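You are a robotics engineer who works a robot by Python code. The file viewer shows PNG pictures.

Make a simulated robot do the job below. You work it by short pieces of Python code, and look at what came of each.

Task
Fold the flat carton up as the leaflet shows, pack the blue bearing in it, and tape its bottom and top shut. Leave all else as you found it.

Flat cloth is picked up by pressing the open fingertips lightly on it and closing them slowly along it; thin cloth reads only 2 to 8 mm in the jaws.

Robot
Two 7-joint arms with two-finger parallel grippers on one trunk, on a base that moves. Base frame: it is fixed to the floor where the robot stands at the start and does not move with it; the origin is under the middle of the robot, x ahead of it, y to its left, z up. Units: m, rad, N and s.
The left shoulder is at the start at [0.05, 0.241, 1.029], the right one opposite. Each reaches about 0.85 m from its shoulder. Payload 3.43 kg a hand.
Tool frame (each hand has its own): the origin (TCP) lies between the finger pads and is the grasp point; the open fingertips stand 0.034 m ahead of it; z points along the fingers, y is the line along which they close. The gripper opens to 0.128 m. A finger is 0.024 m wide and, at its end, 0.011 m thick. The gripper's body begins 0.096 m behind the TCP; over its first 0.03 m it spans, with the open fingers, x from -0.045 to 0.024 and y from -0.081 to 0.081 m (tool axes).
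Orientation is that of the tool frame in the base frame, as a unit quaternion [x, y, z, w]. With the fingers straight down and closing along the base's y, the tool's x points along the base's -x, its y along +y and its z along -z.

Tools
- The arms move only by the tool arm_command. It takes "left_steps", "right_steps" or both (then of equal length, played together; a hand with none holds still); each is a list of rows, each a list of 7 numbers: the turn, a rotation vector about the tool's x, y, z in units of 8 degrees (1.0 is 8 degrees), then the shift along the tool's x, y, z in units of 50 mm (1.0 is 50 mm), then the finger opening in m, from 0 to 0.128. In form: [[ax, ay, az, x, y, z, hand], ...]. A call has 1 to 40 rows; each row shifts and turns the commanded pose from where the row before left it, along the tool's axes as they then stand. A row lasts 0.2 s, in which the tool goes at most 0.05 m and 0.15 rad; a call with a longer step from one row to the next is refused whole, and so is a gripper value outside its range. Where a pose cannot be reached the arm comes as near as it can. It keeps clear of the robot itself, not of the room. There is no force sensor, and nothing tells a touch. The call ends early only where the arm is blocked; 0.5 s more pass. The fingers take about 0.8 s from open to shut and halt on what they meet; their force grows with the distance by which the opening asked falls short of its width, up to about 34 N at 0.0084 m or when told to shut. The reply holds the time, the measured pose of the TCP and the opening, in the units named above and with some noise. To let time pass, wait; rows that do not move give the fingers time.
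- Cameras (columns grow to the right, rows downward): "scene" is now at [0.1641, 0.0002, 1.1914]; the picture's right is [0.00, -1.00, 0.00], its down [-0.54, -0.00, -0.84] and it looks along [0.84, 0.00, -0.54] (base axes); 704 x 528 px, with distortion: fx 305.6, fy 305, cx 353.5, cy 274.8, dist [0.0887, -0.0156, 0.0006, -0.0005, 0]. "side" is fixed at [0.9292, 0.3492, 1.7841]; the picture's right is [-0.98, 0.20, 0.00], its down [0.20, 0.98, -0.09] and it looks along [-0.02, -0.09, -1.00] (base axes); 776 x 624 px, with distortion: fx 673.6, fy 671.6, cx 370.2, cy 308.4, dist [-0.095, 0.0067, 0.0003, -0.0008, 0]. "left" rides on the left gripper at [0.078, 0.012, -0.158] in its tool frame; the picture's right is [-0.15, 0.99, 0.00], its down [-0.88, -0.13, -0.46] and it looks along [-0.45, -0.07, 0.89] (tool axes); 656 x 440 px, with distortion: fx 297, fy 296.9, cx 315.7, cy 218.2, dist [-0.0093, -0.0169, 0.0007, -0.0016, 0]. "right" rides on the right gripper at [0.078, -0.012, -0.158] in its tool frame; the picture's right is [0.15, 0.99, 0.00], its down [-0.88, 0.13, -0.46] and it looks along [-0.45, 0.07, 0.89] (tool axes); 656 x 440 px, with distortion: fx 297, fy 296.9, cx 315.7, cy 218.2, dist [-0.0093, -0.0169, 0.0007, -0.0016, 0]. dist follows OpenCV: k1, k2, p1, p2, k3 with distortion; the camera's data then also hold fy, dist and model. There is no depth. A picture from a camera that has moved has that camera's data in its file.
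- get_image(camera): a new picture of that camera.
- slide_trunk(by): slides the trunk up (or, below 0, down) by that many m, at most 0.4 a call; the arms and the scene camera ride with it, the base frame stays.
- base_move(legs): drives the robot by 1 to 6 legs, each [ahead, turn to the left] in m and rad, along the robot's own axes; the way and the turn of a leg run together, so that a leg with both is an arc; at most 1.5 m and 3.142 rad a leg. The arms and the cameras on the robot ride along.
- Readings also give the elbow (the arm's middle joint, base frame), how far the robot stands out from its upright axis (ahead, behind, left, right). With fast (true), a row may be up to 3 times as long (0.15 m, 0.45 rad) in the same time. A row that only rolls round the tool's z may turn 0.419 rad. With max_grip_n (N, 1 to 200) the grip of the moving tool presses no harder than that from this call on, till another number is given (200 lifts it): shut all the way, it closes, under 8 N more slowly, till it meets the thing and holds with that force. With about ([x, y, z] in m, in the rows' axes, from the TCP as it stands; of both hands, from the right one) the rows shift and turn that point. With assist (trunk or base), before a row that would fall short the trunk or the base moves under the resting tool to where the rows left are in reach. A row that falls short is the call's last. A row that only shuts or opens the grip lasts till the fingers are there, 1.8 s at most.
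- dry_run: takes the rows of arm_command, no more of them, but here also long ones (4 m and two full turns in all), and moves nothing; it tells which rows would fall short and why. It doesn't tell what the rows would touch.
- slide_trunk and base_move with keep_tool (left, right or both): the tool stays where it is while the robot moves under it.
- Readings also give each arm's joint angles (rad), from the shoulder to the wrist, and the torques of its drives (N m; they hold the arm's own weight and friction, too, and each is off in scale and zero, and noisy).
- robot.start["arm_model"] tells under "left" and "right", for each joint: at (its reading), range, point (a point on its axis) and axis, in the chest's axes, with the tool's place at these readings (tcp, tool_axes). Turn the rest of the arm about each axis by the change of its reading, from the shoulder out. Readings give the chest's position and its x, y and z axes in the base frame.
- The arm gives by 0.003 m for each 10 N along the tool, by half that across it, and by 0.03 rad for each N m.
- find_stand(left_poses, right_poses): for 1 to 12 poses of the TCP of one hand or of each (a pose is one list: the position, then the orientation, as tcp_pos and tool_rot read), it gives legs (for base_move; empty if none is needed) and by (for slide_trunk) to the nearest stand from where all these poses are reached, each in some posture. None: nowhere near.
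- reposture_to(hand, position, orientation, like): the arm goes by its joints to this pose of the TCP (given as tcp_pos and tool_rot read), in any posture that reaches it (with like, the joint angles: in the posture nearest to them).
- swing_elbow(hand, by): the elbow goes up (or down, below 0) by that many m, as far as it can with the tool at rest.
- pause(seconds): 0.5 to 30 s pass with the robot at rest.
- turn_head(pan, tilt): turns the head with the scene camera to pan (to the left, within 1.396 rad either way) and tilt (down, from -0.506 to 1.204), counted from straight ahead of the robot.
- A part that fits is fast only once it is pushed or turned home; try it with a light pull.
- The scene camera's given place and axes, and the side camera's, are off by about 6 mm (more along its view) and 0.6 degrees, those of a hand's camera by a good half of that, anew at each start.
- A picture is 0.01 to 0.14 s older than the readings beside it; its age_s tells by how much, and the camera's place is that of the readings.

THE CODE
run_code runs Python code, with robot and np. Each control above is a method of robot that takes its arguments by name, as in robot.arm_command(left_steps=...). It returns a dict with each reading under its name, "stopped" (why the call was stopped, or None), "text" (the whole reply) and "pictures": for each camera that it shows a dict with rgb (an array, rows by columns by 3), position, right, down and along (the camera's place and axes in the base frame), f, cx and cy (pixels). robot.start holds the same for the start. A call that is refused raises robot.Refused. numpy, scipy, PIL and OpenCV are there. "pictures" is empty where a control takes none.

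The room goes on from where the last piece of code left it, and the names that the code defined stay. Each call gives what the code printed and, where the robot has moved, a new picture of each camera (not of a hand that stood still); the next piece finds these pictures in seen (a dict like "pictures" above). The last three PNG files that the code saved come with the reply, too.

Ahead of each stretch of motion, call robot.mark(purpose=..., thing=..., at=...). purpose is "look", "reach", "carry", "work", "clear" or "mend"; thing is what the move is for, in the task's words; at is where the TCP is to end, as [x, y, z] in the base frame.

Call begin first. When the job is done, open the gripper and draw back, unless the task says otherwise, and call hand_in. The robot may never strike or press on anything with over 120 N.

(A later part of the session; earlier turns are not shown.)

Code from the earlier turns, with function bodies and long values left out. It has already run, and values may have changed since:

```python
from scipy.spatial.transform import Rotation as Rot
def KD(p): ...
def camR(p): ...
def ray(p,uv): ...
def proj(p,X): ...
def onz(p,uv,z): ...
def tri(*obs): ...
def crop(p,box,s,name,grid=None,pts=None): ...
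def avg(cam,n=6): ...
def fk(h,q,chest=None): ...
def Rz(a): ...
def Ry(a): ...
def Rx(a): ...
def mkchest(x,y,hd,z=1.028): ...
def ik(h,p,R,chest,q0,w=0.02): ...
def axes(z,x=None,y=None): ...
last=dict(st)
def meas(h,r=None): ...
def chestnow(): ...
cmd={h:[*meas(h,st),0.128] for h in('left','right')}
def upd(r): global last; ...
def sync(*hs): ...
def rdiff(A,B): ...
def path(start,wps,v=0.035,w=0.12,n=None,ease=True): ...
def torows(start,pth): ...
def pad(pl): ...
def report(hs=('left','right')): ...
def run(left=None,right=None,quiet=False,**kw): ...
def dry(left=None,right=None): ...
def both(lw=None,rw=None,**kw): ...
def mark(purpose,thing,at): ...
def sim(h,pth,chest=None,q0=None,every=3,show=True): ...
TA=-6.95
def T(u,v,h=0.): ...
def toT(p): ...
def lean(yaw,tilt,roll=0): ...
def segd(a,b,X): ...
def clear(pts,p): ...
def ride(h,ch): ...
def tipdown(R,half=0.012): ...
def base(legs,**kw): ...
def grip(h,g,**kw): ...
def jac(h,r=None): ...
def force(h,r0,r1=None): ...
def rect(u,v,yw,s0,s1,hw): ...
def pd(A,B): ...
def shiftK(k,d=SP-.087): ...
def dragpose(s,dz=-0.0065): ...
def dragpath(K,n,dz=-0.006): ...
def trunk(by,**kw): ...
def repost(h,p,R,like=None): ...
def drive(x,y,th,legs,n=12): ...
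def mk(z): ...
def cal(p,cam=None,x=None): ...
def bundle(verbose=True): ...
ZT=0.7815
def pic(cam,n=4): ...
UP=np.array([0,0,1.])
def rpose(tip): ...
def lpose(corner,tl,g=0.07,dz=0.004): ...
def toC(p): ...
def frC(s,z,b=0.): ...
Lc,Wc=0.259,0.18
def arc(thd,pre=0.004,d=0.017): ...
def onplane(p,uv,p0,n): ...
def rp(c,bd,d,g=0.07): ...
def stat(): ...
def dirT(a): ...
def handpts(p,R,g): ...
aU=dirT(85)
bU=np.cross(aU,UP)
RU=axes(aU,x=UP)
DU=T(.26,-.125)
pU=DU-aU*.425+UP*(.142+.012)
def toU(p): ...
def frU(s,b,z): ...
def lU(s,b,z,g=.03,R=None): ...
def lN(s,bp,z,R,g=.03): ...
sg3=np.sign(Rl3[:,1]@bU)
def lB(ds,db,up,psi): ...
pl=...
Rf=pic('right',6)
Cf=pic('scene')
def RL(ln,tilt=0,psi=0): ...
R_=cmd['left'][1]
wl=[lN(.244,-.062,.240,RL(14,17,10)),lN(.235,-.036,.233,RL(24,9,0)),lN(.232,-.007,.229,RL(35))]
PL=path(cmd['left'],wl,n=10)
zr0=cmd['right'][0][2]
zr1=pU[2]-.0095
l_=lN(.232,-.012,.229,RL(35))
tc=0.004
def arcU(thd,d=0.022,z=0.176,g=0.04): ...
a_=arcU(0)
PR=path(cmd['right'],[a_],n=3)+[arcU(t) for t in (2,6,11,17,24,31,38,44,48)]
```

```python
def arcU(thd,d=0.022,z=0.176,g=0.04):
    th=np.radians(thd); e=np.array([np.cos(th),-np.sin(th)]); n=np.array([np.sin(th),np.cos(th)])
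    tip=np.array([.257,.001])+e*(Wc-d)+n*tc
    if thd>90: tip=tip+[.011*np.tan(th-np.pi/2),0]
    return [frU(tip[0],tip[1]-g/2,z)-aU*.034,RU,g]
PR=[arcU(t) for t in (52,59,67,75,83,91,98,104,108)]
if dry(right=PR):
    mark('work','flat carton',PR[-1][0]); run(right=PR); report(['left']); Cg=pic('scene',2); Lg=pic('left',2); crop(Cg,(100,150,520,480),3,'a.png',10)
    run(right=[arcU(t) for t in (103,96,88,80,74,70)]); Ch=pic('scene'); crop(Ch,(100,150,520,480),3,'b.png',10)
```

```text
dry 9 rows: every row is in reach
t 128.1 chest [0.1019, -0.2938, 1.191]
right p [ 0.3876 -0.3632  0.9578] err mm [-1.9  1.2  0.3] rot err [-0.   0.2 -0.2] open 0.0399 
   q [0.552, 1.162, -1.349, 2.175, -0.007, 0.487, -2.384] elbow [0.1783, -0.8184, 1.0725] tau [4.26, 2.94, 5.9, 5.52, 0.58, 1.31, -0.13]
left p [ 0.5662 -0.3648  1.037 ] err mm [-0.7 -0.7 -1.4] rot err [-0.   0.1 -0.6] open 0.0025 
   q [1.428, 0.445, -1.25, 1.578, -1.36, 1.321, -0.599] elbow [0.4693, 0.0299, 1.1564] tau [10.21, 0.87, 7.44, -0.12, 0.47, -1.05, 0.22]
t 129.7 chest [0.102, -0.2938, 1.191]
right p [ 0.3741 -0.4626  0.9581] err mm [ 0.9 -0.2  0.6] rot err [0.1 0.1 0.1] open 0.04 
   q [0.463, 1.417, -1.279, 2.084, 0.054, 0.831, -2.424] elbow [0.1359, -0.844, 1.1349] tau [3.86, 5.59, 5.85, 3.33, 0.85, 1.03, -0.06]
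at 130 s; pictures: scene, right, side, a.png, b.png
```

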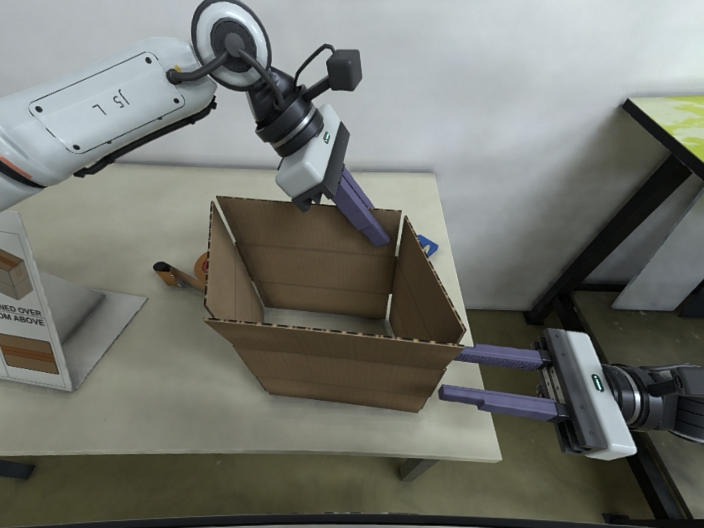

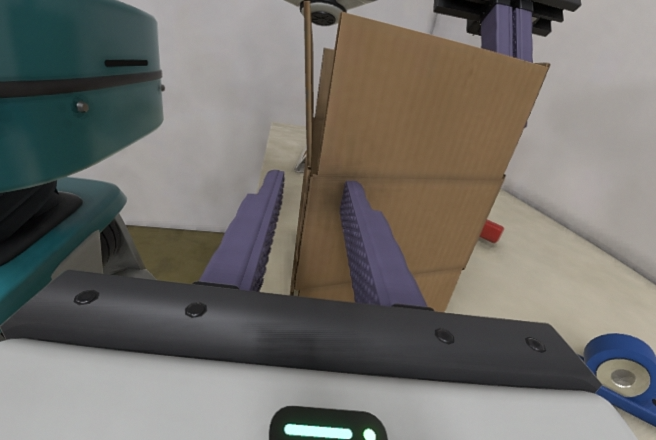

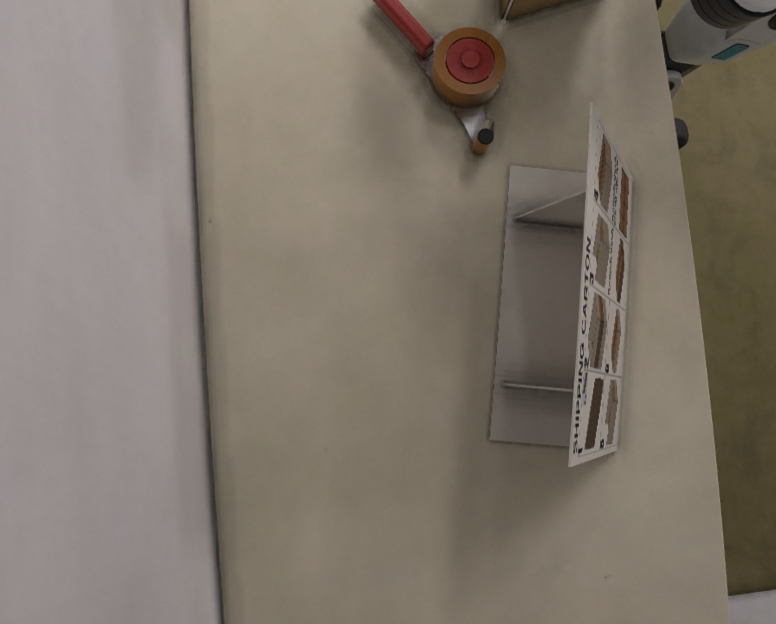

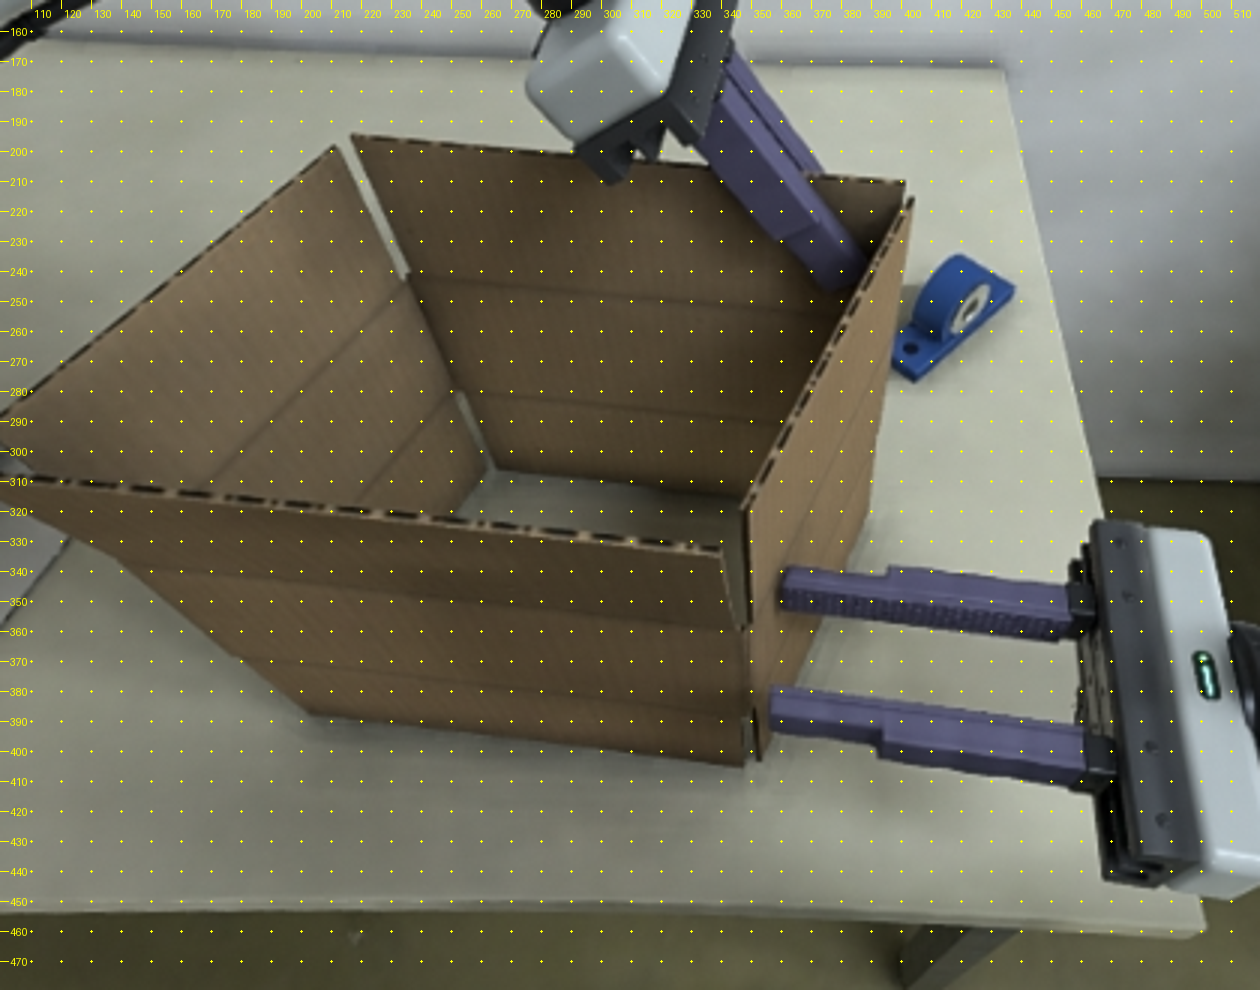

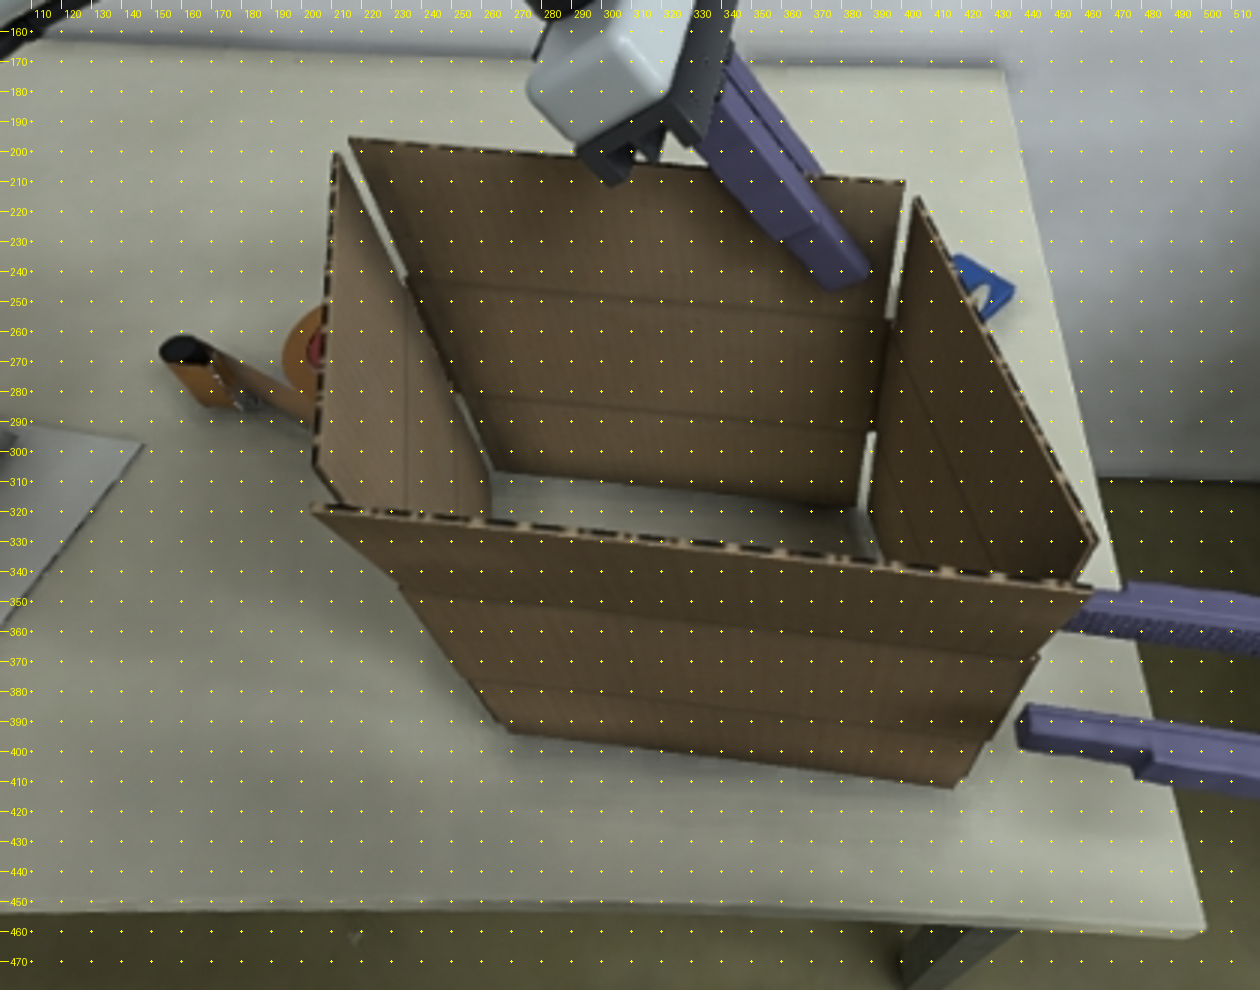

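```python
for nm,C,uvs in [('push',Cg,[(265,306),(202,387.5),(347.5,405)]),('now',Ch,[(264,306.5),(269,393.5),(417,412),(385,318)])]:
    X=np.array([toU(onz(C,uv,ZT)) for uv in uvs]); print(nm,X[:,:2].round(4).tolist()); e=X[2]-X[1]; d=X[1]-X[0]
    print(' theta',np.degrees(np.arctan2(-d[1],d[0])-np.arctan2(-e[1],e[0])),'W',np.linalg.norm(d),'L',np.linalg.norm(e))
for nm,uv,z in [('minor R far',(405,215.5),.280),('minor R near',(465.5,329.5),.280),('minor L far',(211.5,201),.28),('minor L near',(204.5,304),.28),('near major',(203.5,318.5),.284),('near major',(463.5,345.5),.284),('far major',(216,195.5),.284),('far major',(401.5,210),.284)]: print(nm,toU(onz(Ch,uv,ZT+z)))
p,R=meas('right'); print(toU(p+R[:,2]*.034+bU*.02))
Rh_=pic('right'); crop(Rh_,(250,0,560,300),4,'a.png',10)
```

```text
push [[0.0006, 0.0028], [-0.0553, -0.1704], [0.1984, -0.1726]]
 theta 107.38834142374573 W 0.18201915000688837 L 0.25374315143148435
now [[-0.0011, 0.0014], [0.0615, -0.169], [0.3148, -0.169], [0.253, 0.0034]]
 theta 69.8294748544339 W 0.18150301654260992 L 0.2532509088736859
minor R far [ 0.2562 -0.0046  0.28  ]
minor R near [ 0.3166 -0.1666  0.28  ]
minor L far [-0.0046 -0.0088  0.28  ]
minor L near [ 0.0538 -0.1684  0.28  ]
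near major [ 0.0625 -0.1869  0.284 ]
near major [ 0.3115 -0.1861  0.284 ]
far major [ 0.0001 -0.0015  0.284 ]
far major [0.2509 0.0011 0.284 ]
[ 0.3148 -0.1453  0.1766]
at 130 s; pictures: a.png
```

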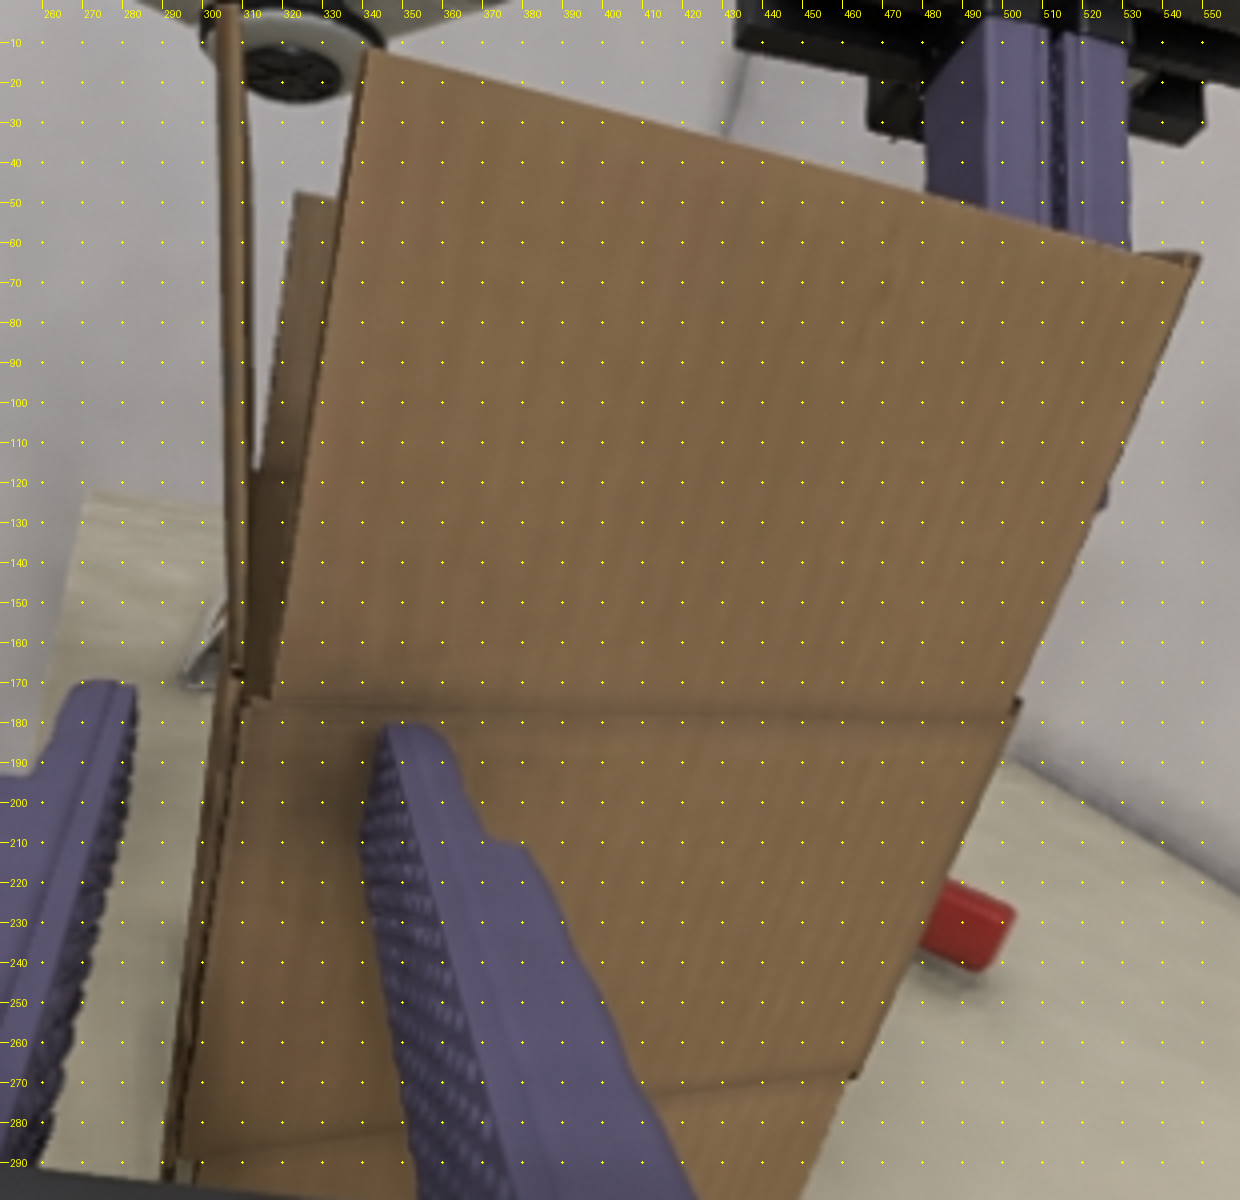

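```python
run(right=[arcU(t) for t in (65,58,51,45,42)]); Ci=pic('scene'); crop(Ci,(180,150,600,480),3,'a.png',10)
```

```text
t 131.1 chest [0.102, -0.2937, 1.191]
right p [ 0.4048 -0.5317  0.9575] err mm [1.1 0.8 0. ] rot err [ 0.1  0.2 -0. ] open 0.04 
   q [0.503, 1.442, -1.229, 1.868, 0.038, 1.068, -2.318] elbow [0.1337, -0.8469, 1.1416] tau [3.94, 7.27, 6.53, 2.63, 1.1, 0.87, -0.09]
at 131 s; pictures: scene, right, side, a.png
```

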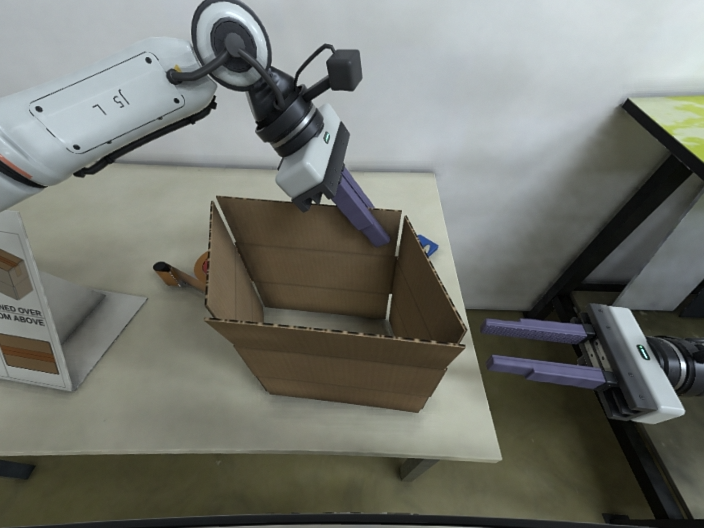

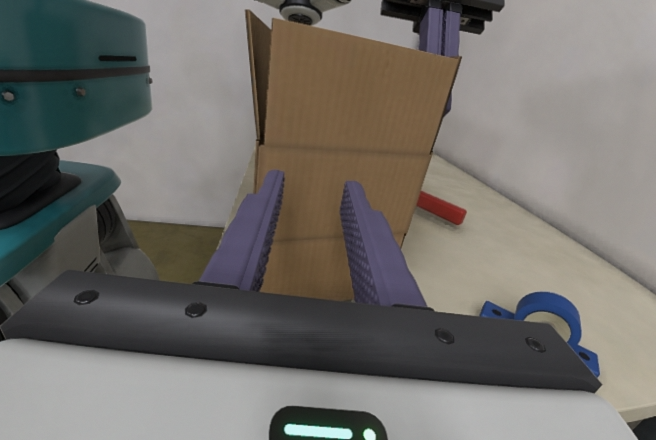

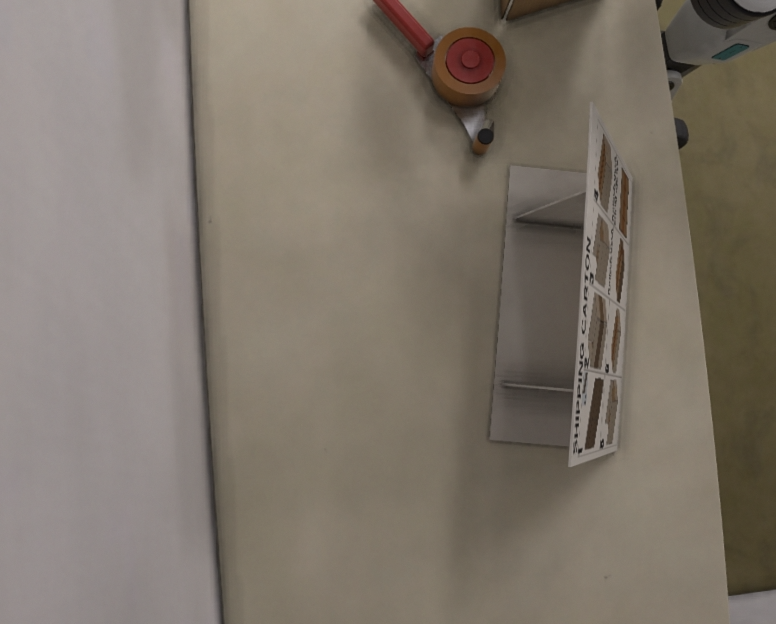

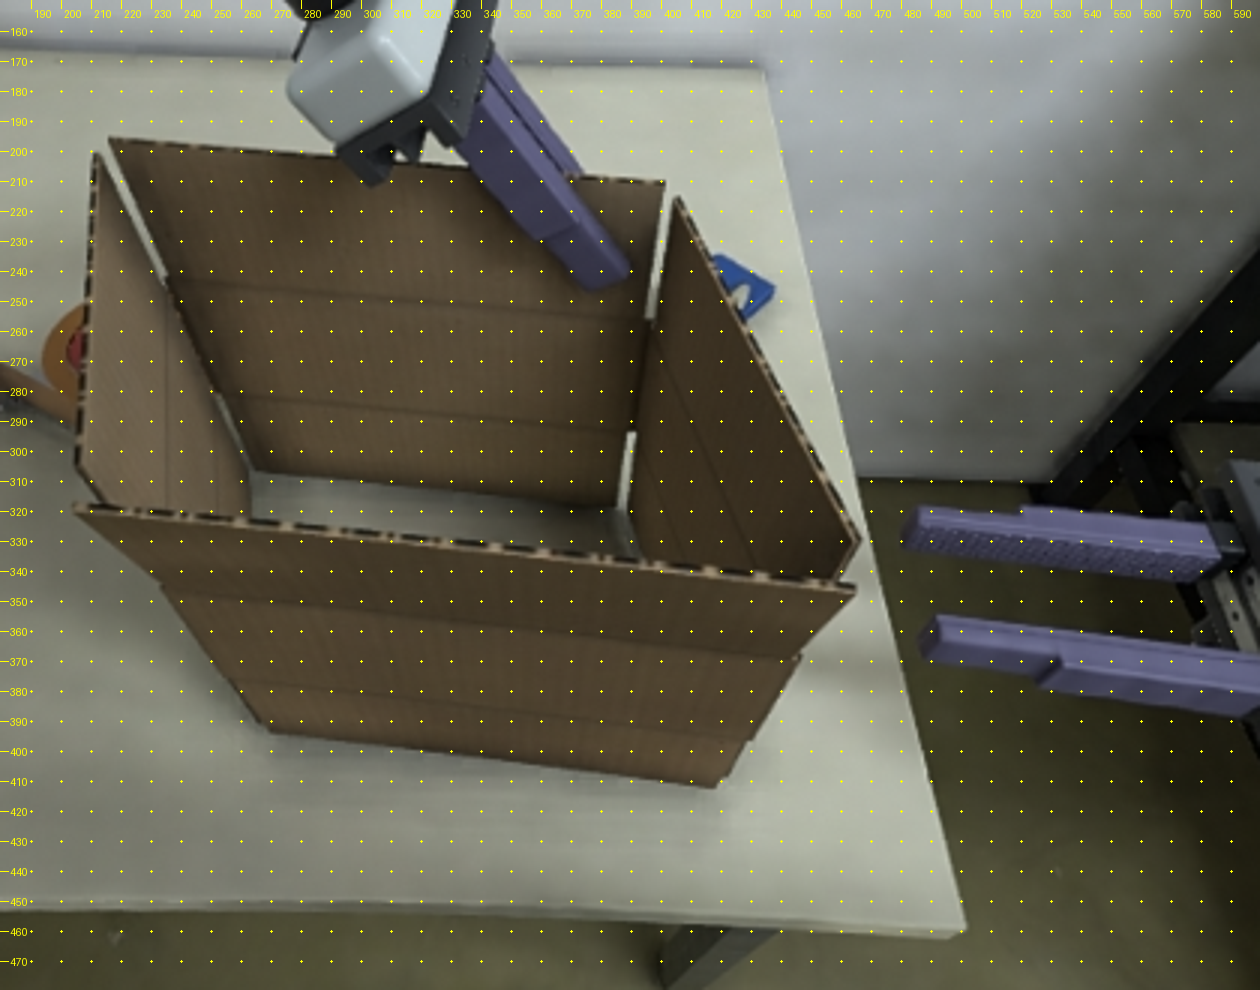

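```python
PR=[arcU(t) for t in (50,62,74,86,98,109,119,127,131,133)]; PB=[arcU(t) for t in (129,121,112,103,95,88,83)]
sim('right',PR,every=3)
if dry(right=PR+PB):
    run(right=PR); Cg=pic('scene',2); crop(Cg,(20,150,460,480),3,'a.png',10)
    run(right=PB); Ch=pic('scene'); crop(Ch,(100,150,520,480),3,'b.png',10)
```

```text
0 [ 0.48  1.46 -1.24  1.94  0.05  1.01 -2.37] err 0.000 0.00 elbow [ 0.13 -0.85  1.15] wrist [ 0.34 -0.75  0.96]
3 [ 0.45  1.33 -1.28  2.16  0.03  0.68 -2.43] err 0.000 0.00 elbow [ 0.15 -0.84  1.11] wrist [ 0.32 -0.65  0.96]
6 [ 0.59  1.07 -1.35  2.14 -0.06  0.43 -2.31] err 0.000 0.00 elbow [ 0.2  -0.81  1.06] wrist [ 0.36 -0.57  0.96]
9 [ 0.67  0.97 -1.38  2.07 -0.07  0.39 -2.25] err 0.000 0.00 elbow [ 0.23 -0.79  1.04] wrist [ 0.38 -0.55  0.96]
dry 17 rows: every row is in reach
t 133.6 chest [0.1019, -0.2938, 1.1912]
right p [ 0.4318 -0.3184  0.9576] err mm [-1.2  0.9  0.1] rot err [0.1 0.2 0.2] open 0.0393 
   q [0.668, 0.963, -1.386, 2.066, -0.075, 0.394, -2.255] elbow [0.2272, -0.7937, 1.0391] tau [6.44, 2.22, 7.39, 3.46, 0.66, 0.05, -0.06]
t 135.4 chest [0.1026, -0.294, 1.1937]
right p [ 0.3721 -0.4264  0.9561] err mm [ 0.7  0.3 -1.4] rot err [-0.1  0.1 -0. ] open 0.0399 
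   q [0.463, 1.344, -1.295, 2.142, 0.038, 0.705, -2.44] elbow [0.1441, -0.8399, 1.1123] tau [3.96, 4.83, 5.4, 3.68, 0.69, 1.12, -0.08]
at 135 s; pictures: scene, right, side, a.png, b.png
```

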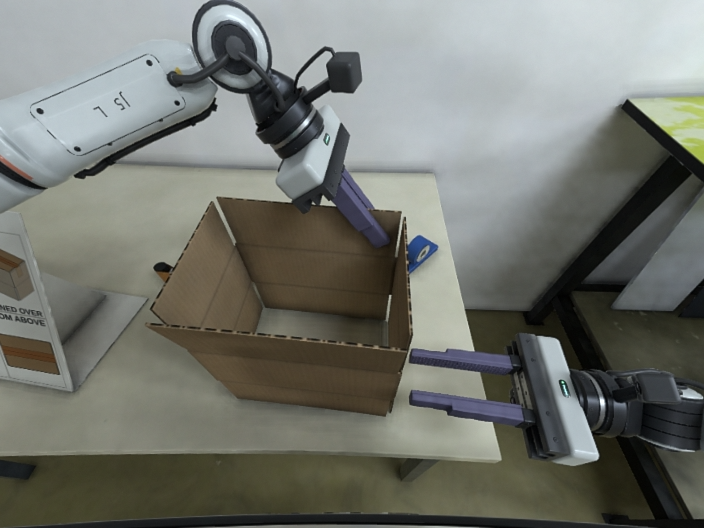

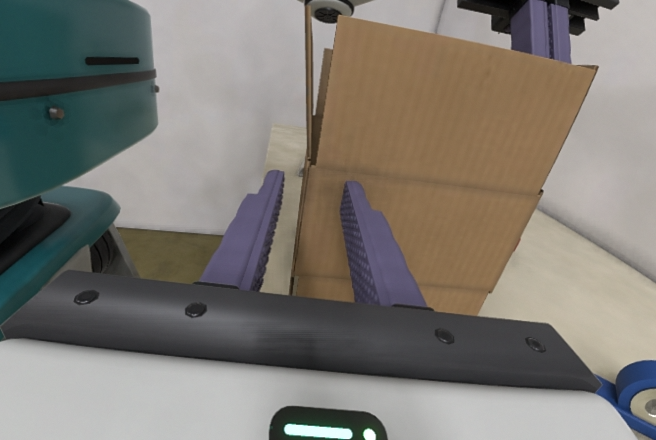

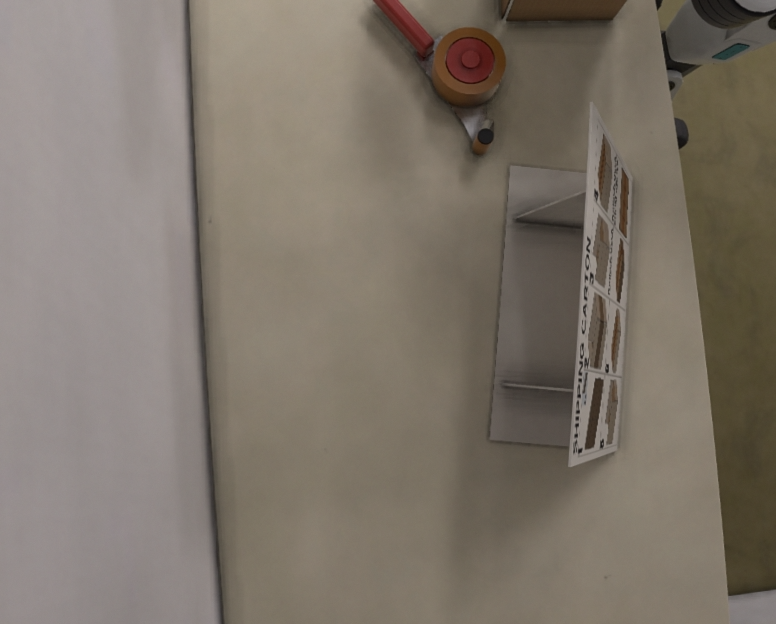

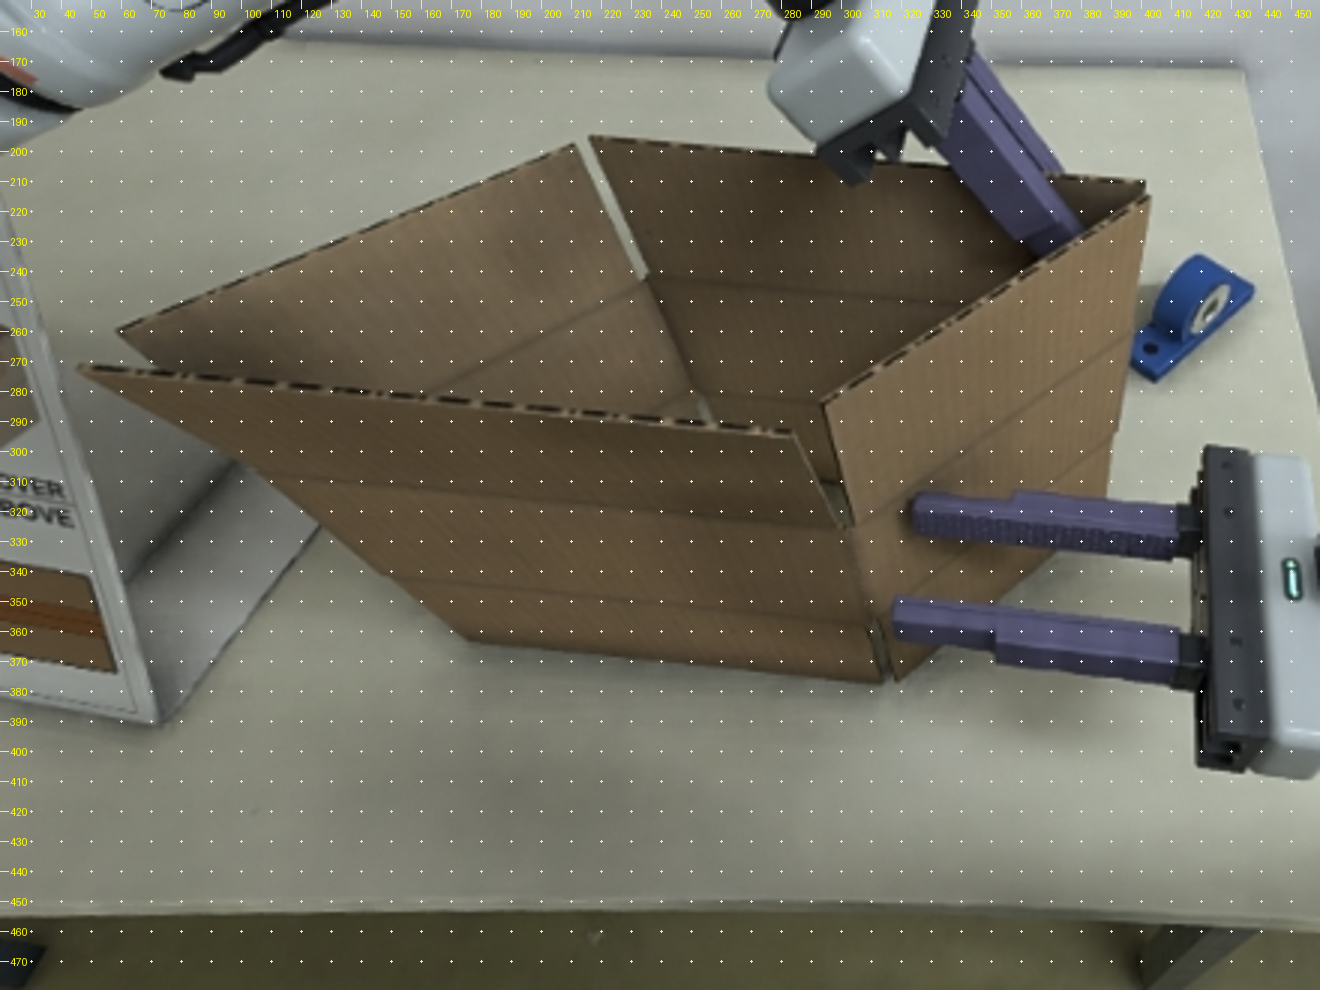

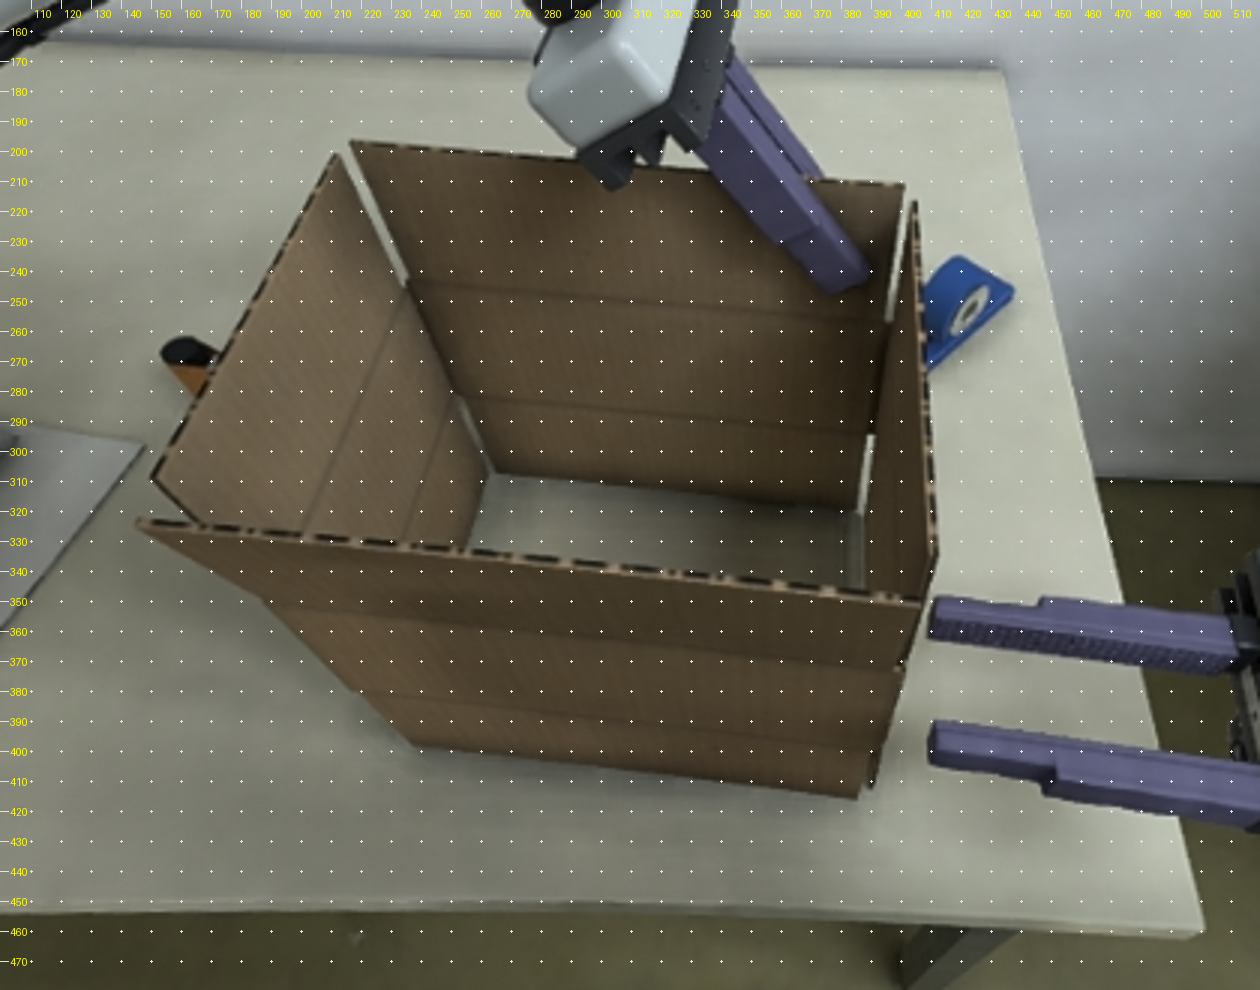

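```python
for nm,C,uvs in [('push',Cg,[(265,306),(176,363),(313.5,377.5)]),('now',Ch,[(265,307),(237.5,398),(385,415.5),(385,319)])]:
    X=np.array([toU(onz(C,uv,ZT)) for uv in uvs]); print(nm,X[:,:2].round(4).tolist()); e=X[2]-X[1]; d=X[1]-X[0]
    print(' theta',np.degrees(np.arctan2(-d[1],d[0])-np.arctan2(-e[1],e[0])),'W',np.linalg.norm(d),'L',np.linalg.norm(e))
for nm,uv,z in [('minor R far',(404.5,216.5),.280),('minor R near',(411,334.5),.280),('minor L far',(211.5,201),.28),('minor L near',(150.5,309),.28),('near major',(145.5,323.5),.284),('near major',(406,350),.284),('far major',(216.5,196.5),.284),('far major',(401,211),.284)]: print(nm,toU(onz(Ch,uv,ZT+z)))
Rh_=pic('right'); crop(Rh_,(280,0,620,310),4,'a.png',10)
for uv in [(300,247),(300,285)]: print(toU(onplane(Ch,uv,frU(0,0.001,0),bU)))
for uv in [(300,362),(300,388.5)]: print(toU(onplane(Ch,uv,frU(0,-.183,0),bU)))
```

```text
push [[0.0005, 0.003], [-0.12, -0.133], [0.1318, -0.1338]]
 theta 131.35724326062518 W 0.1816191620547022 L 0.2517791012530385
now [[0.0005, 0.0014], [0.0102, -0.181], [0.2622, -0.1807], [0.2531, 0.0021]]
 theta 87.01988954963085 W 0.18264441532491726 L 0.25198540005256037
minor R far [ 0.2557 -0.0046  0.28  ]
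minor R near [ 0.2645 -0.178   0.28  ]
minor L far [-0.0062 -0.0068  0.28  ]
minor L near [ 0.0034 -0.1789  0.28  ]
near major [ 0.0107 -0.1968  0.284 ]
near major [ 0.2593 -0.1966  0.284 ]
far major [-0.     -0.0014  0.284 ]
far major [0.2504 0.0011 0.284 ]
[0.1017 0.001  0.1962]
[0.0875 0.001  0.0923]
[ 0.1438 -0.183   0.1912]
[ 0.1308 -0.183   0.092 ]
at 135 s; pictures: a.png
```

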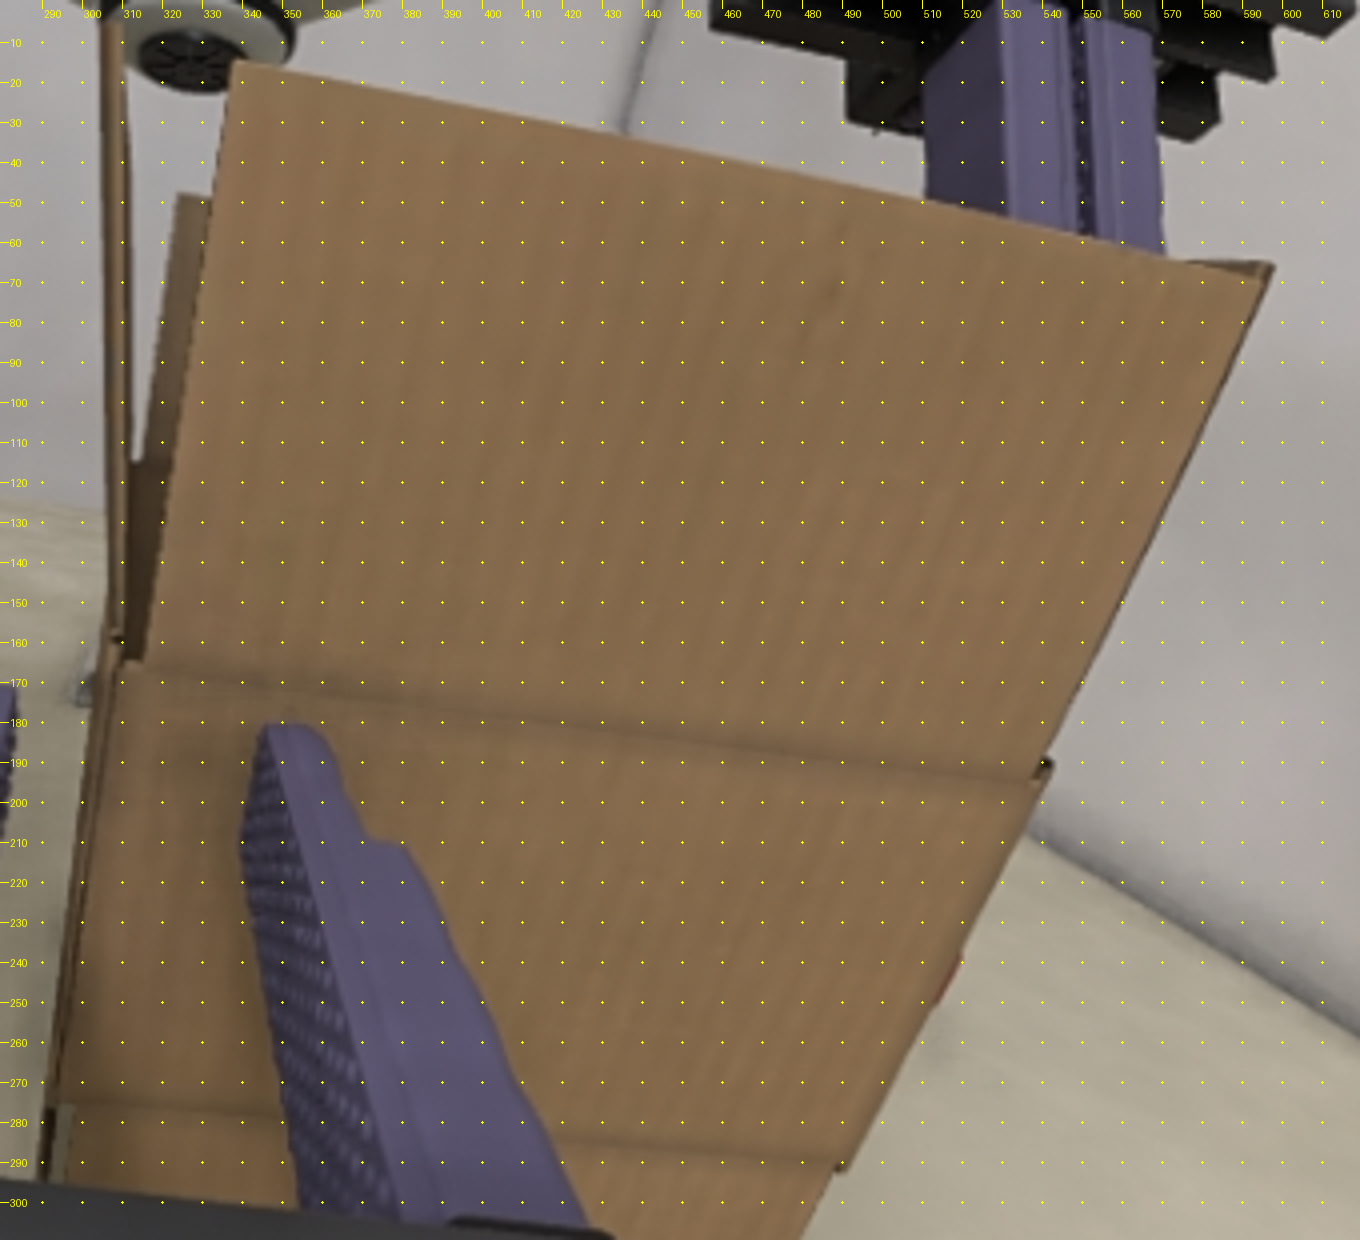

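```python
def flap_pose(hinge,inw,phi,ln,r=0.068,gap=0.,g=0.06,t=0.004):
    """fingertips on the outside of a flap folded phi degrees inward about hinge; fingers lean ln degrees from upright toward inw, camera on top"""
    ph=np.radians(phi); e=UP*np.cos(ph)+inw*np.sin(ph); n=-inw*np.cos(ph)+UP*np.sin(ph)
    R=lean(np.degrees(np.arctan2(inw[1],inw[0])),ln,180)
    c=hinge+e*r+n*(t+gap+0.012*abs(R[:,0]@n)); return [c-R[:,2]*.036,R,g]
sh=np.radians(3.0); nW=aU*np.cos(sh)-bU*np.sin(sh)     # normal of the short walls, toward the left
hL=frU(0.002,-.0885,.188); hR=frU(0.260,-.0885,.188)
fl=lambda phi,**k: flap_pose(hL,-nW,phi,30,**k); fr=lambda phi,**k: flap_pose(hR,nW,phi,30,**k)
mark('clear','flat carton',cmd['left'][0]-cmd['left'][1][:,2]*.09); grip('left',0.03,quiet=True)
l1=fl(0,gap=.012); r1=fr(0,gap=.012)
pl=both([(cmd['left'][0]-cmd['left'][1][:,2]*.10,),(l1[0]+UP*.055,l1[1],.06),l1],[(cmd['right'][0]-aU*.03+UP*.03+bU*.02,axes(aU*.95-UP*.3,x=UP)),r1])
sim('left',pl['left'],every=4);sim('right',pl['right'],every=4)
print([toU(p+R[:,2]*.036).round(3).tolist() for p,R,g in pl['left']]); print([toU(p+R[:,2]*.036).round(3).tolist() for p,R,g in pl['right']])
if dry(**pl):
    mark('reach','short flaps',l1[0]); run(**pl)
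```

```text
0 [ 1.45  0.46 -1.24  1.58 -1.35  1.34 -0.59] err 0.000 0.00 elbow [0.47 0.03 1.16] wrist [ 0.6  -0.23  1.24]
4 [ 1.54  0.64 -1.13  1.61 -1.2   1.52 -0.64] err 0.000 0.00 elbow [0.45 0.09 1.19] wrist [ 0.6  -0.14  1.32]
8 [ 1.5   1.08 -1.04  1.82 -1.07  1.66 -0.78] err 0.000 0.00 elbow [0.36 0.19 1.19] wrist [0.56 0.   1.33]
12 [ 1.38  1.19 -1.08  1.9  -1.12  1.56 -0.87] err 0.000 0.00 elbow [0.33 0.21 1.18] wrist [0.55 0.02 1.27]
0 [ 0.48  1.38 -1.29  2.16  0.02  0.69 -2.4 ] err 0.000 0.00 elbow [ 0.14 -0.84  1.13] wrist [ 0.32 -0.66  0.97]
4 [ 0.71  1.56 -1.16  2.33 -0.56  0.6  -1.56] err 0.000 0.00 elbow [ 0.12 -0.85  1.18] wrist [ 0.35 -0.67  1.08]
8 [ 1.08  1.32 -1.03  2.34 -1.17  0.99 -0.62] err 0.000 0.00 elbow [ 0.19 -0.84  1.16] wrist [ 0.39 -0.62  1.2 ]
12 [ 1.41  0.95 -1.09  2.16 -1.31  1.41 -0.28] err 0.000 0.00 elbow [ 0.3  -0.8   1.17] wrist [ 0.44 -0.55  1.27]
[[0.228, 0.004, 0.24], [0.213, 0.006, 0.271], [0.194, 0.006, 0.299], [0.172, 0.002, 0.309], [0.142, -0.008, 0.31], [0.105, -0.024, 0.311], [0.065, -0.044, 0.311], [0.027, -0.063, 0.311], [-0.004, -0.079, 0.311], [-0.022, -0.088, 0.311], [-0.024, -0.09, 0.304], [-0.024, -0.09, 0.271], [-0.024, -0.09, 0.256]]
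[[0.283, -0.173, 0.178], [0.294, -0.168, 0.183], [0.305, -0.162, 0.188], [0.31, -0.156, 0.194], [0.31, -0.151, 0.201], [0.31, -0.144, 0.207], [0.309, -0.137, 0.214], [0.307, -0.129, 0.221], [0.305, -0.12, 0.229], [0.301, -0.11, 0.237], [0.295, -0.1, 0.245], [0.289, -0.091, 0.253], [0.286, -0.087, 0.256]]
dry 13 rows: every row is in reach
t 139.6 chest [0.1015, -0.2946, 1.1922]
left p [ 0.529  -0.0947  1.0686] err mm [ 1.1  0.6 -0.1] rot err [-0.  0.  0.] open 0.0602 
   q [1.375, 1.18, -1.066, 1.887, -1.126, 1.576, -0.869] elbow [0.3333, 0.207, 1.1739] tau [6.76, 2.8, 5.83, -0.12, 0.57, -0.33, -0.05]
right p [ 0.4612 -0.4342  1.0685] err mm [ 0.6  1.2 -0.2] rot err [ 0. -0.  0.] open 0.0628 
   q [1.422, 0.939, -1.105, 2.15, -1.3, 1.403, -0.288] elbow [0.299, -0.7932, 1.1715] tau [7.99, 0.04, 7.64, -0.55, 0.27, -0.69, -0.02]
at 140 s; pictures: scene, right, left, side
```

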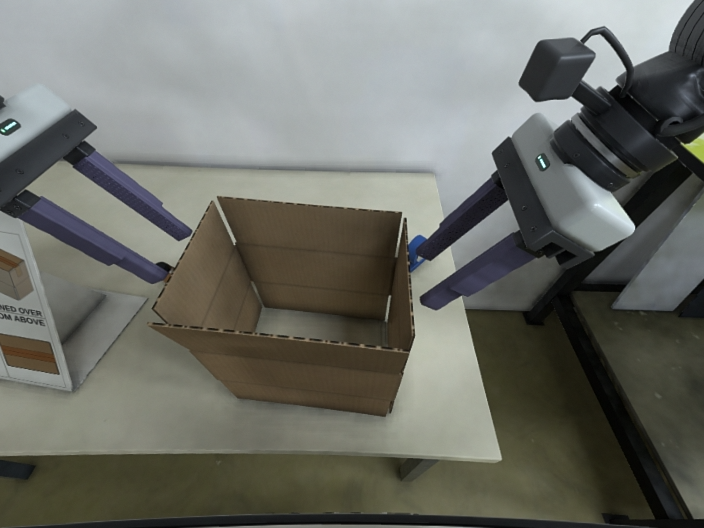

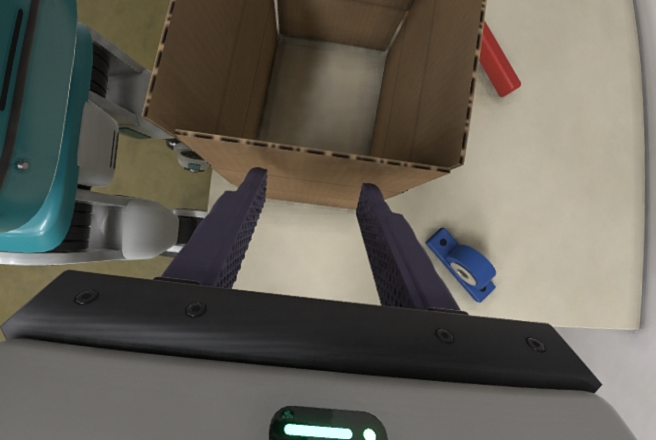

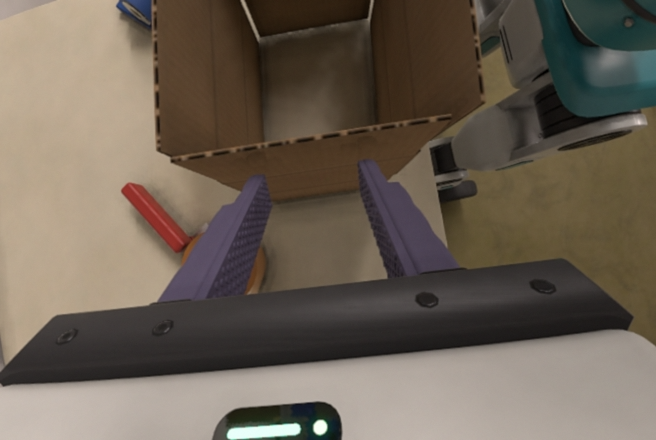

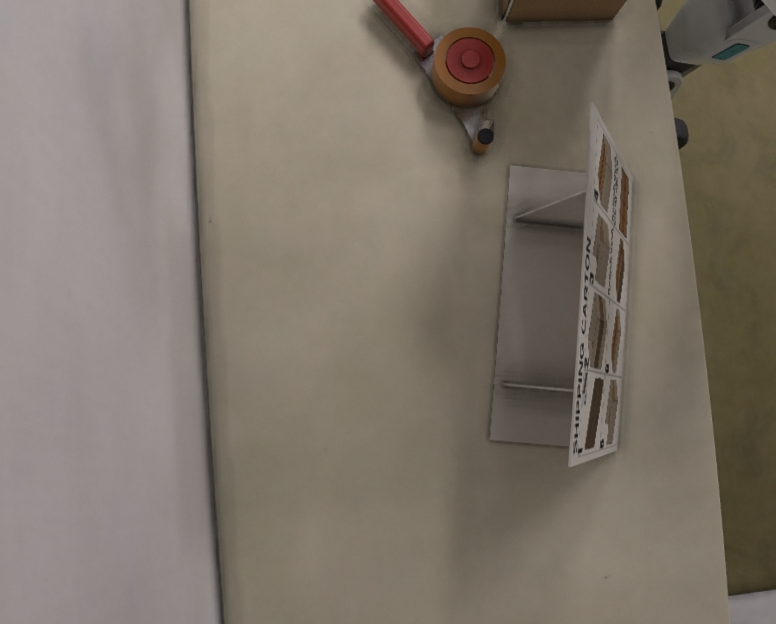

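```python
ps=pic('scene'); pl_=pic('left'); pr_=pic('right')
crop(ps,(0,0,704,528),1.6,'s.png'); crop(pl_,(0,0,656,440),1.5,'l.png'); crop(pr_,(0,0,656,440),1.5,'r.png')
print(hL,hR,nW,DU,aU,bU)
print(last['text'] if 'text' in last else last.keys())
```

```text
[ 0.521  -0.1392  0.9695] [ 0.4675 -0.3916  0.9695] [0.1556 0.9878 0.    ] [ 0.608  -0.1555  0.7815] [0.2071 0.9783 0.    ] [ 0.9783 -0.2071  0.    ]
t: 139.6
left_tcp_pos: [0.529, -0.0947, 1.0686]
left_tool_rot: [-0.628, 0.734, -0.168, -0.197]
left_opening: 0.0602
left_joint angles: [1.375, 1.18, -1.066, 1.887, -1.126, 1.576, -0.869]
left_joint torques: [6.76, 2.8, 5.83, -0.12, 0.57, -0.33, -0.05]
left_elbow: [0.3333, 0.207, 1.1739]
right_tcp_pos: [0.4612, -0.4342, 1.0685]
right_tool_rot: [0.734, 0.628, 0.197, -0.168]
right_opening: 0.0628
right_joint angles: [1.422, 0.939, -1.105, 2.15, -1.3, 1.403, -0.288]
right_joint torques: [7.99, 0.04, 7.64, -0.55, 0.27, -0.69, -0.02]
right_elbow: [0.299, -0.7932, 1.1715]
left joints allow a turn about the tool's z of: [2.094, -3.84]
right joints allow a turn about the tool's z of: [3.316, -2.793]
trunk travel left (down, up): [-0.363, 0.038]
robot x, y, heading: [0.0995, -0.2904, -0.091]
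stands out: [0.478, 0.28, 0.59, 0.548]
chest position: [0.1015, -0.2946, 1.1922]
chest axes: [[0.9956, -0.0936, 0.0], [0.0936, 0.9956, 0.0], [0.0, 0.0, 1.0]]
head pan, tilt: [-0.002, 0.901]
at 140 s; pictures: s.png, l.png, r.png
```

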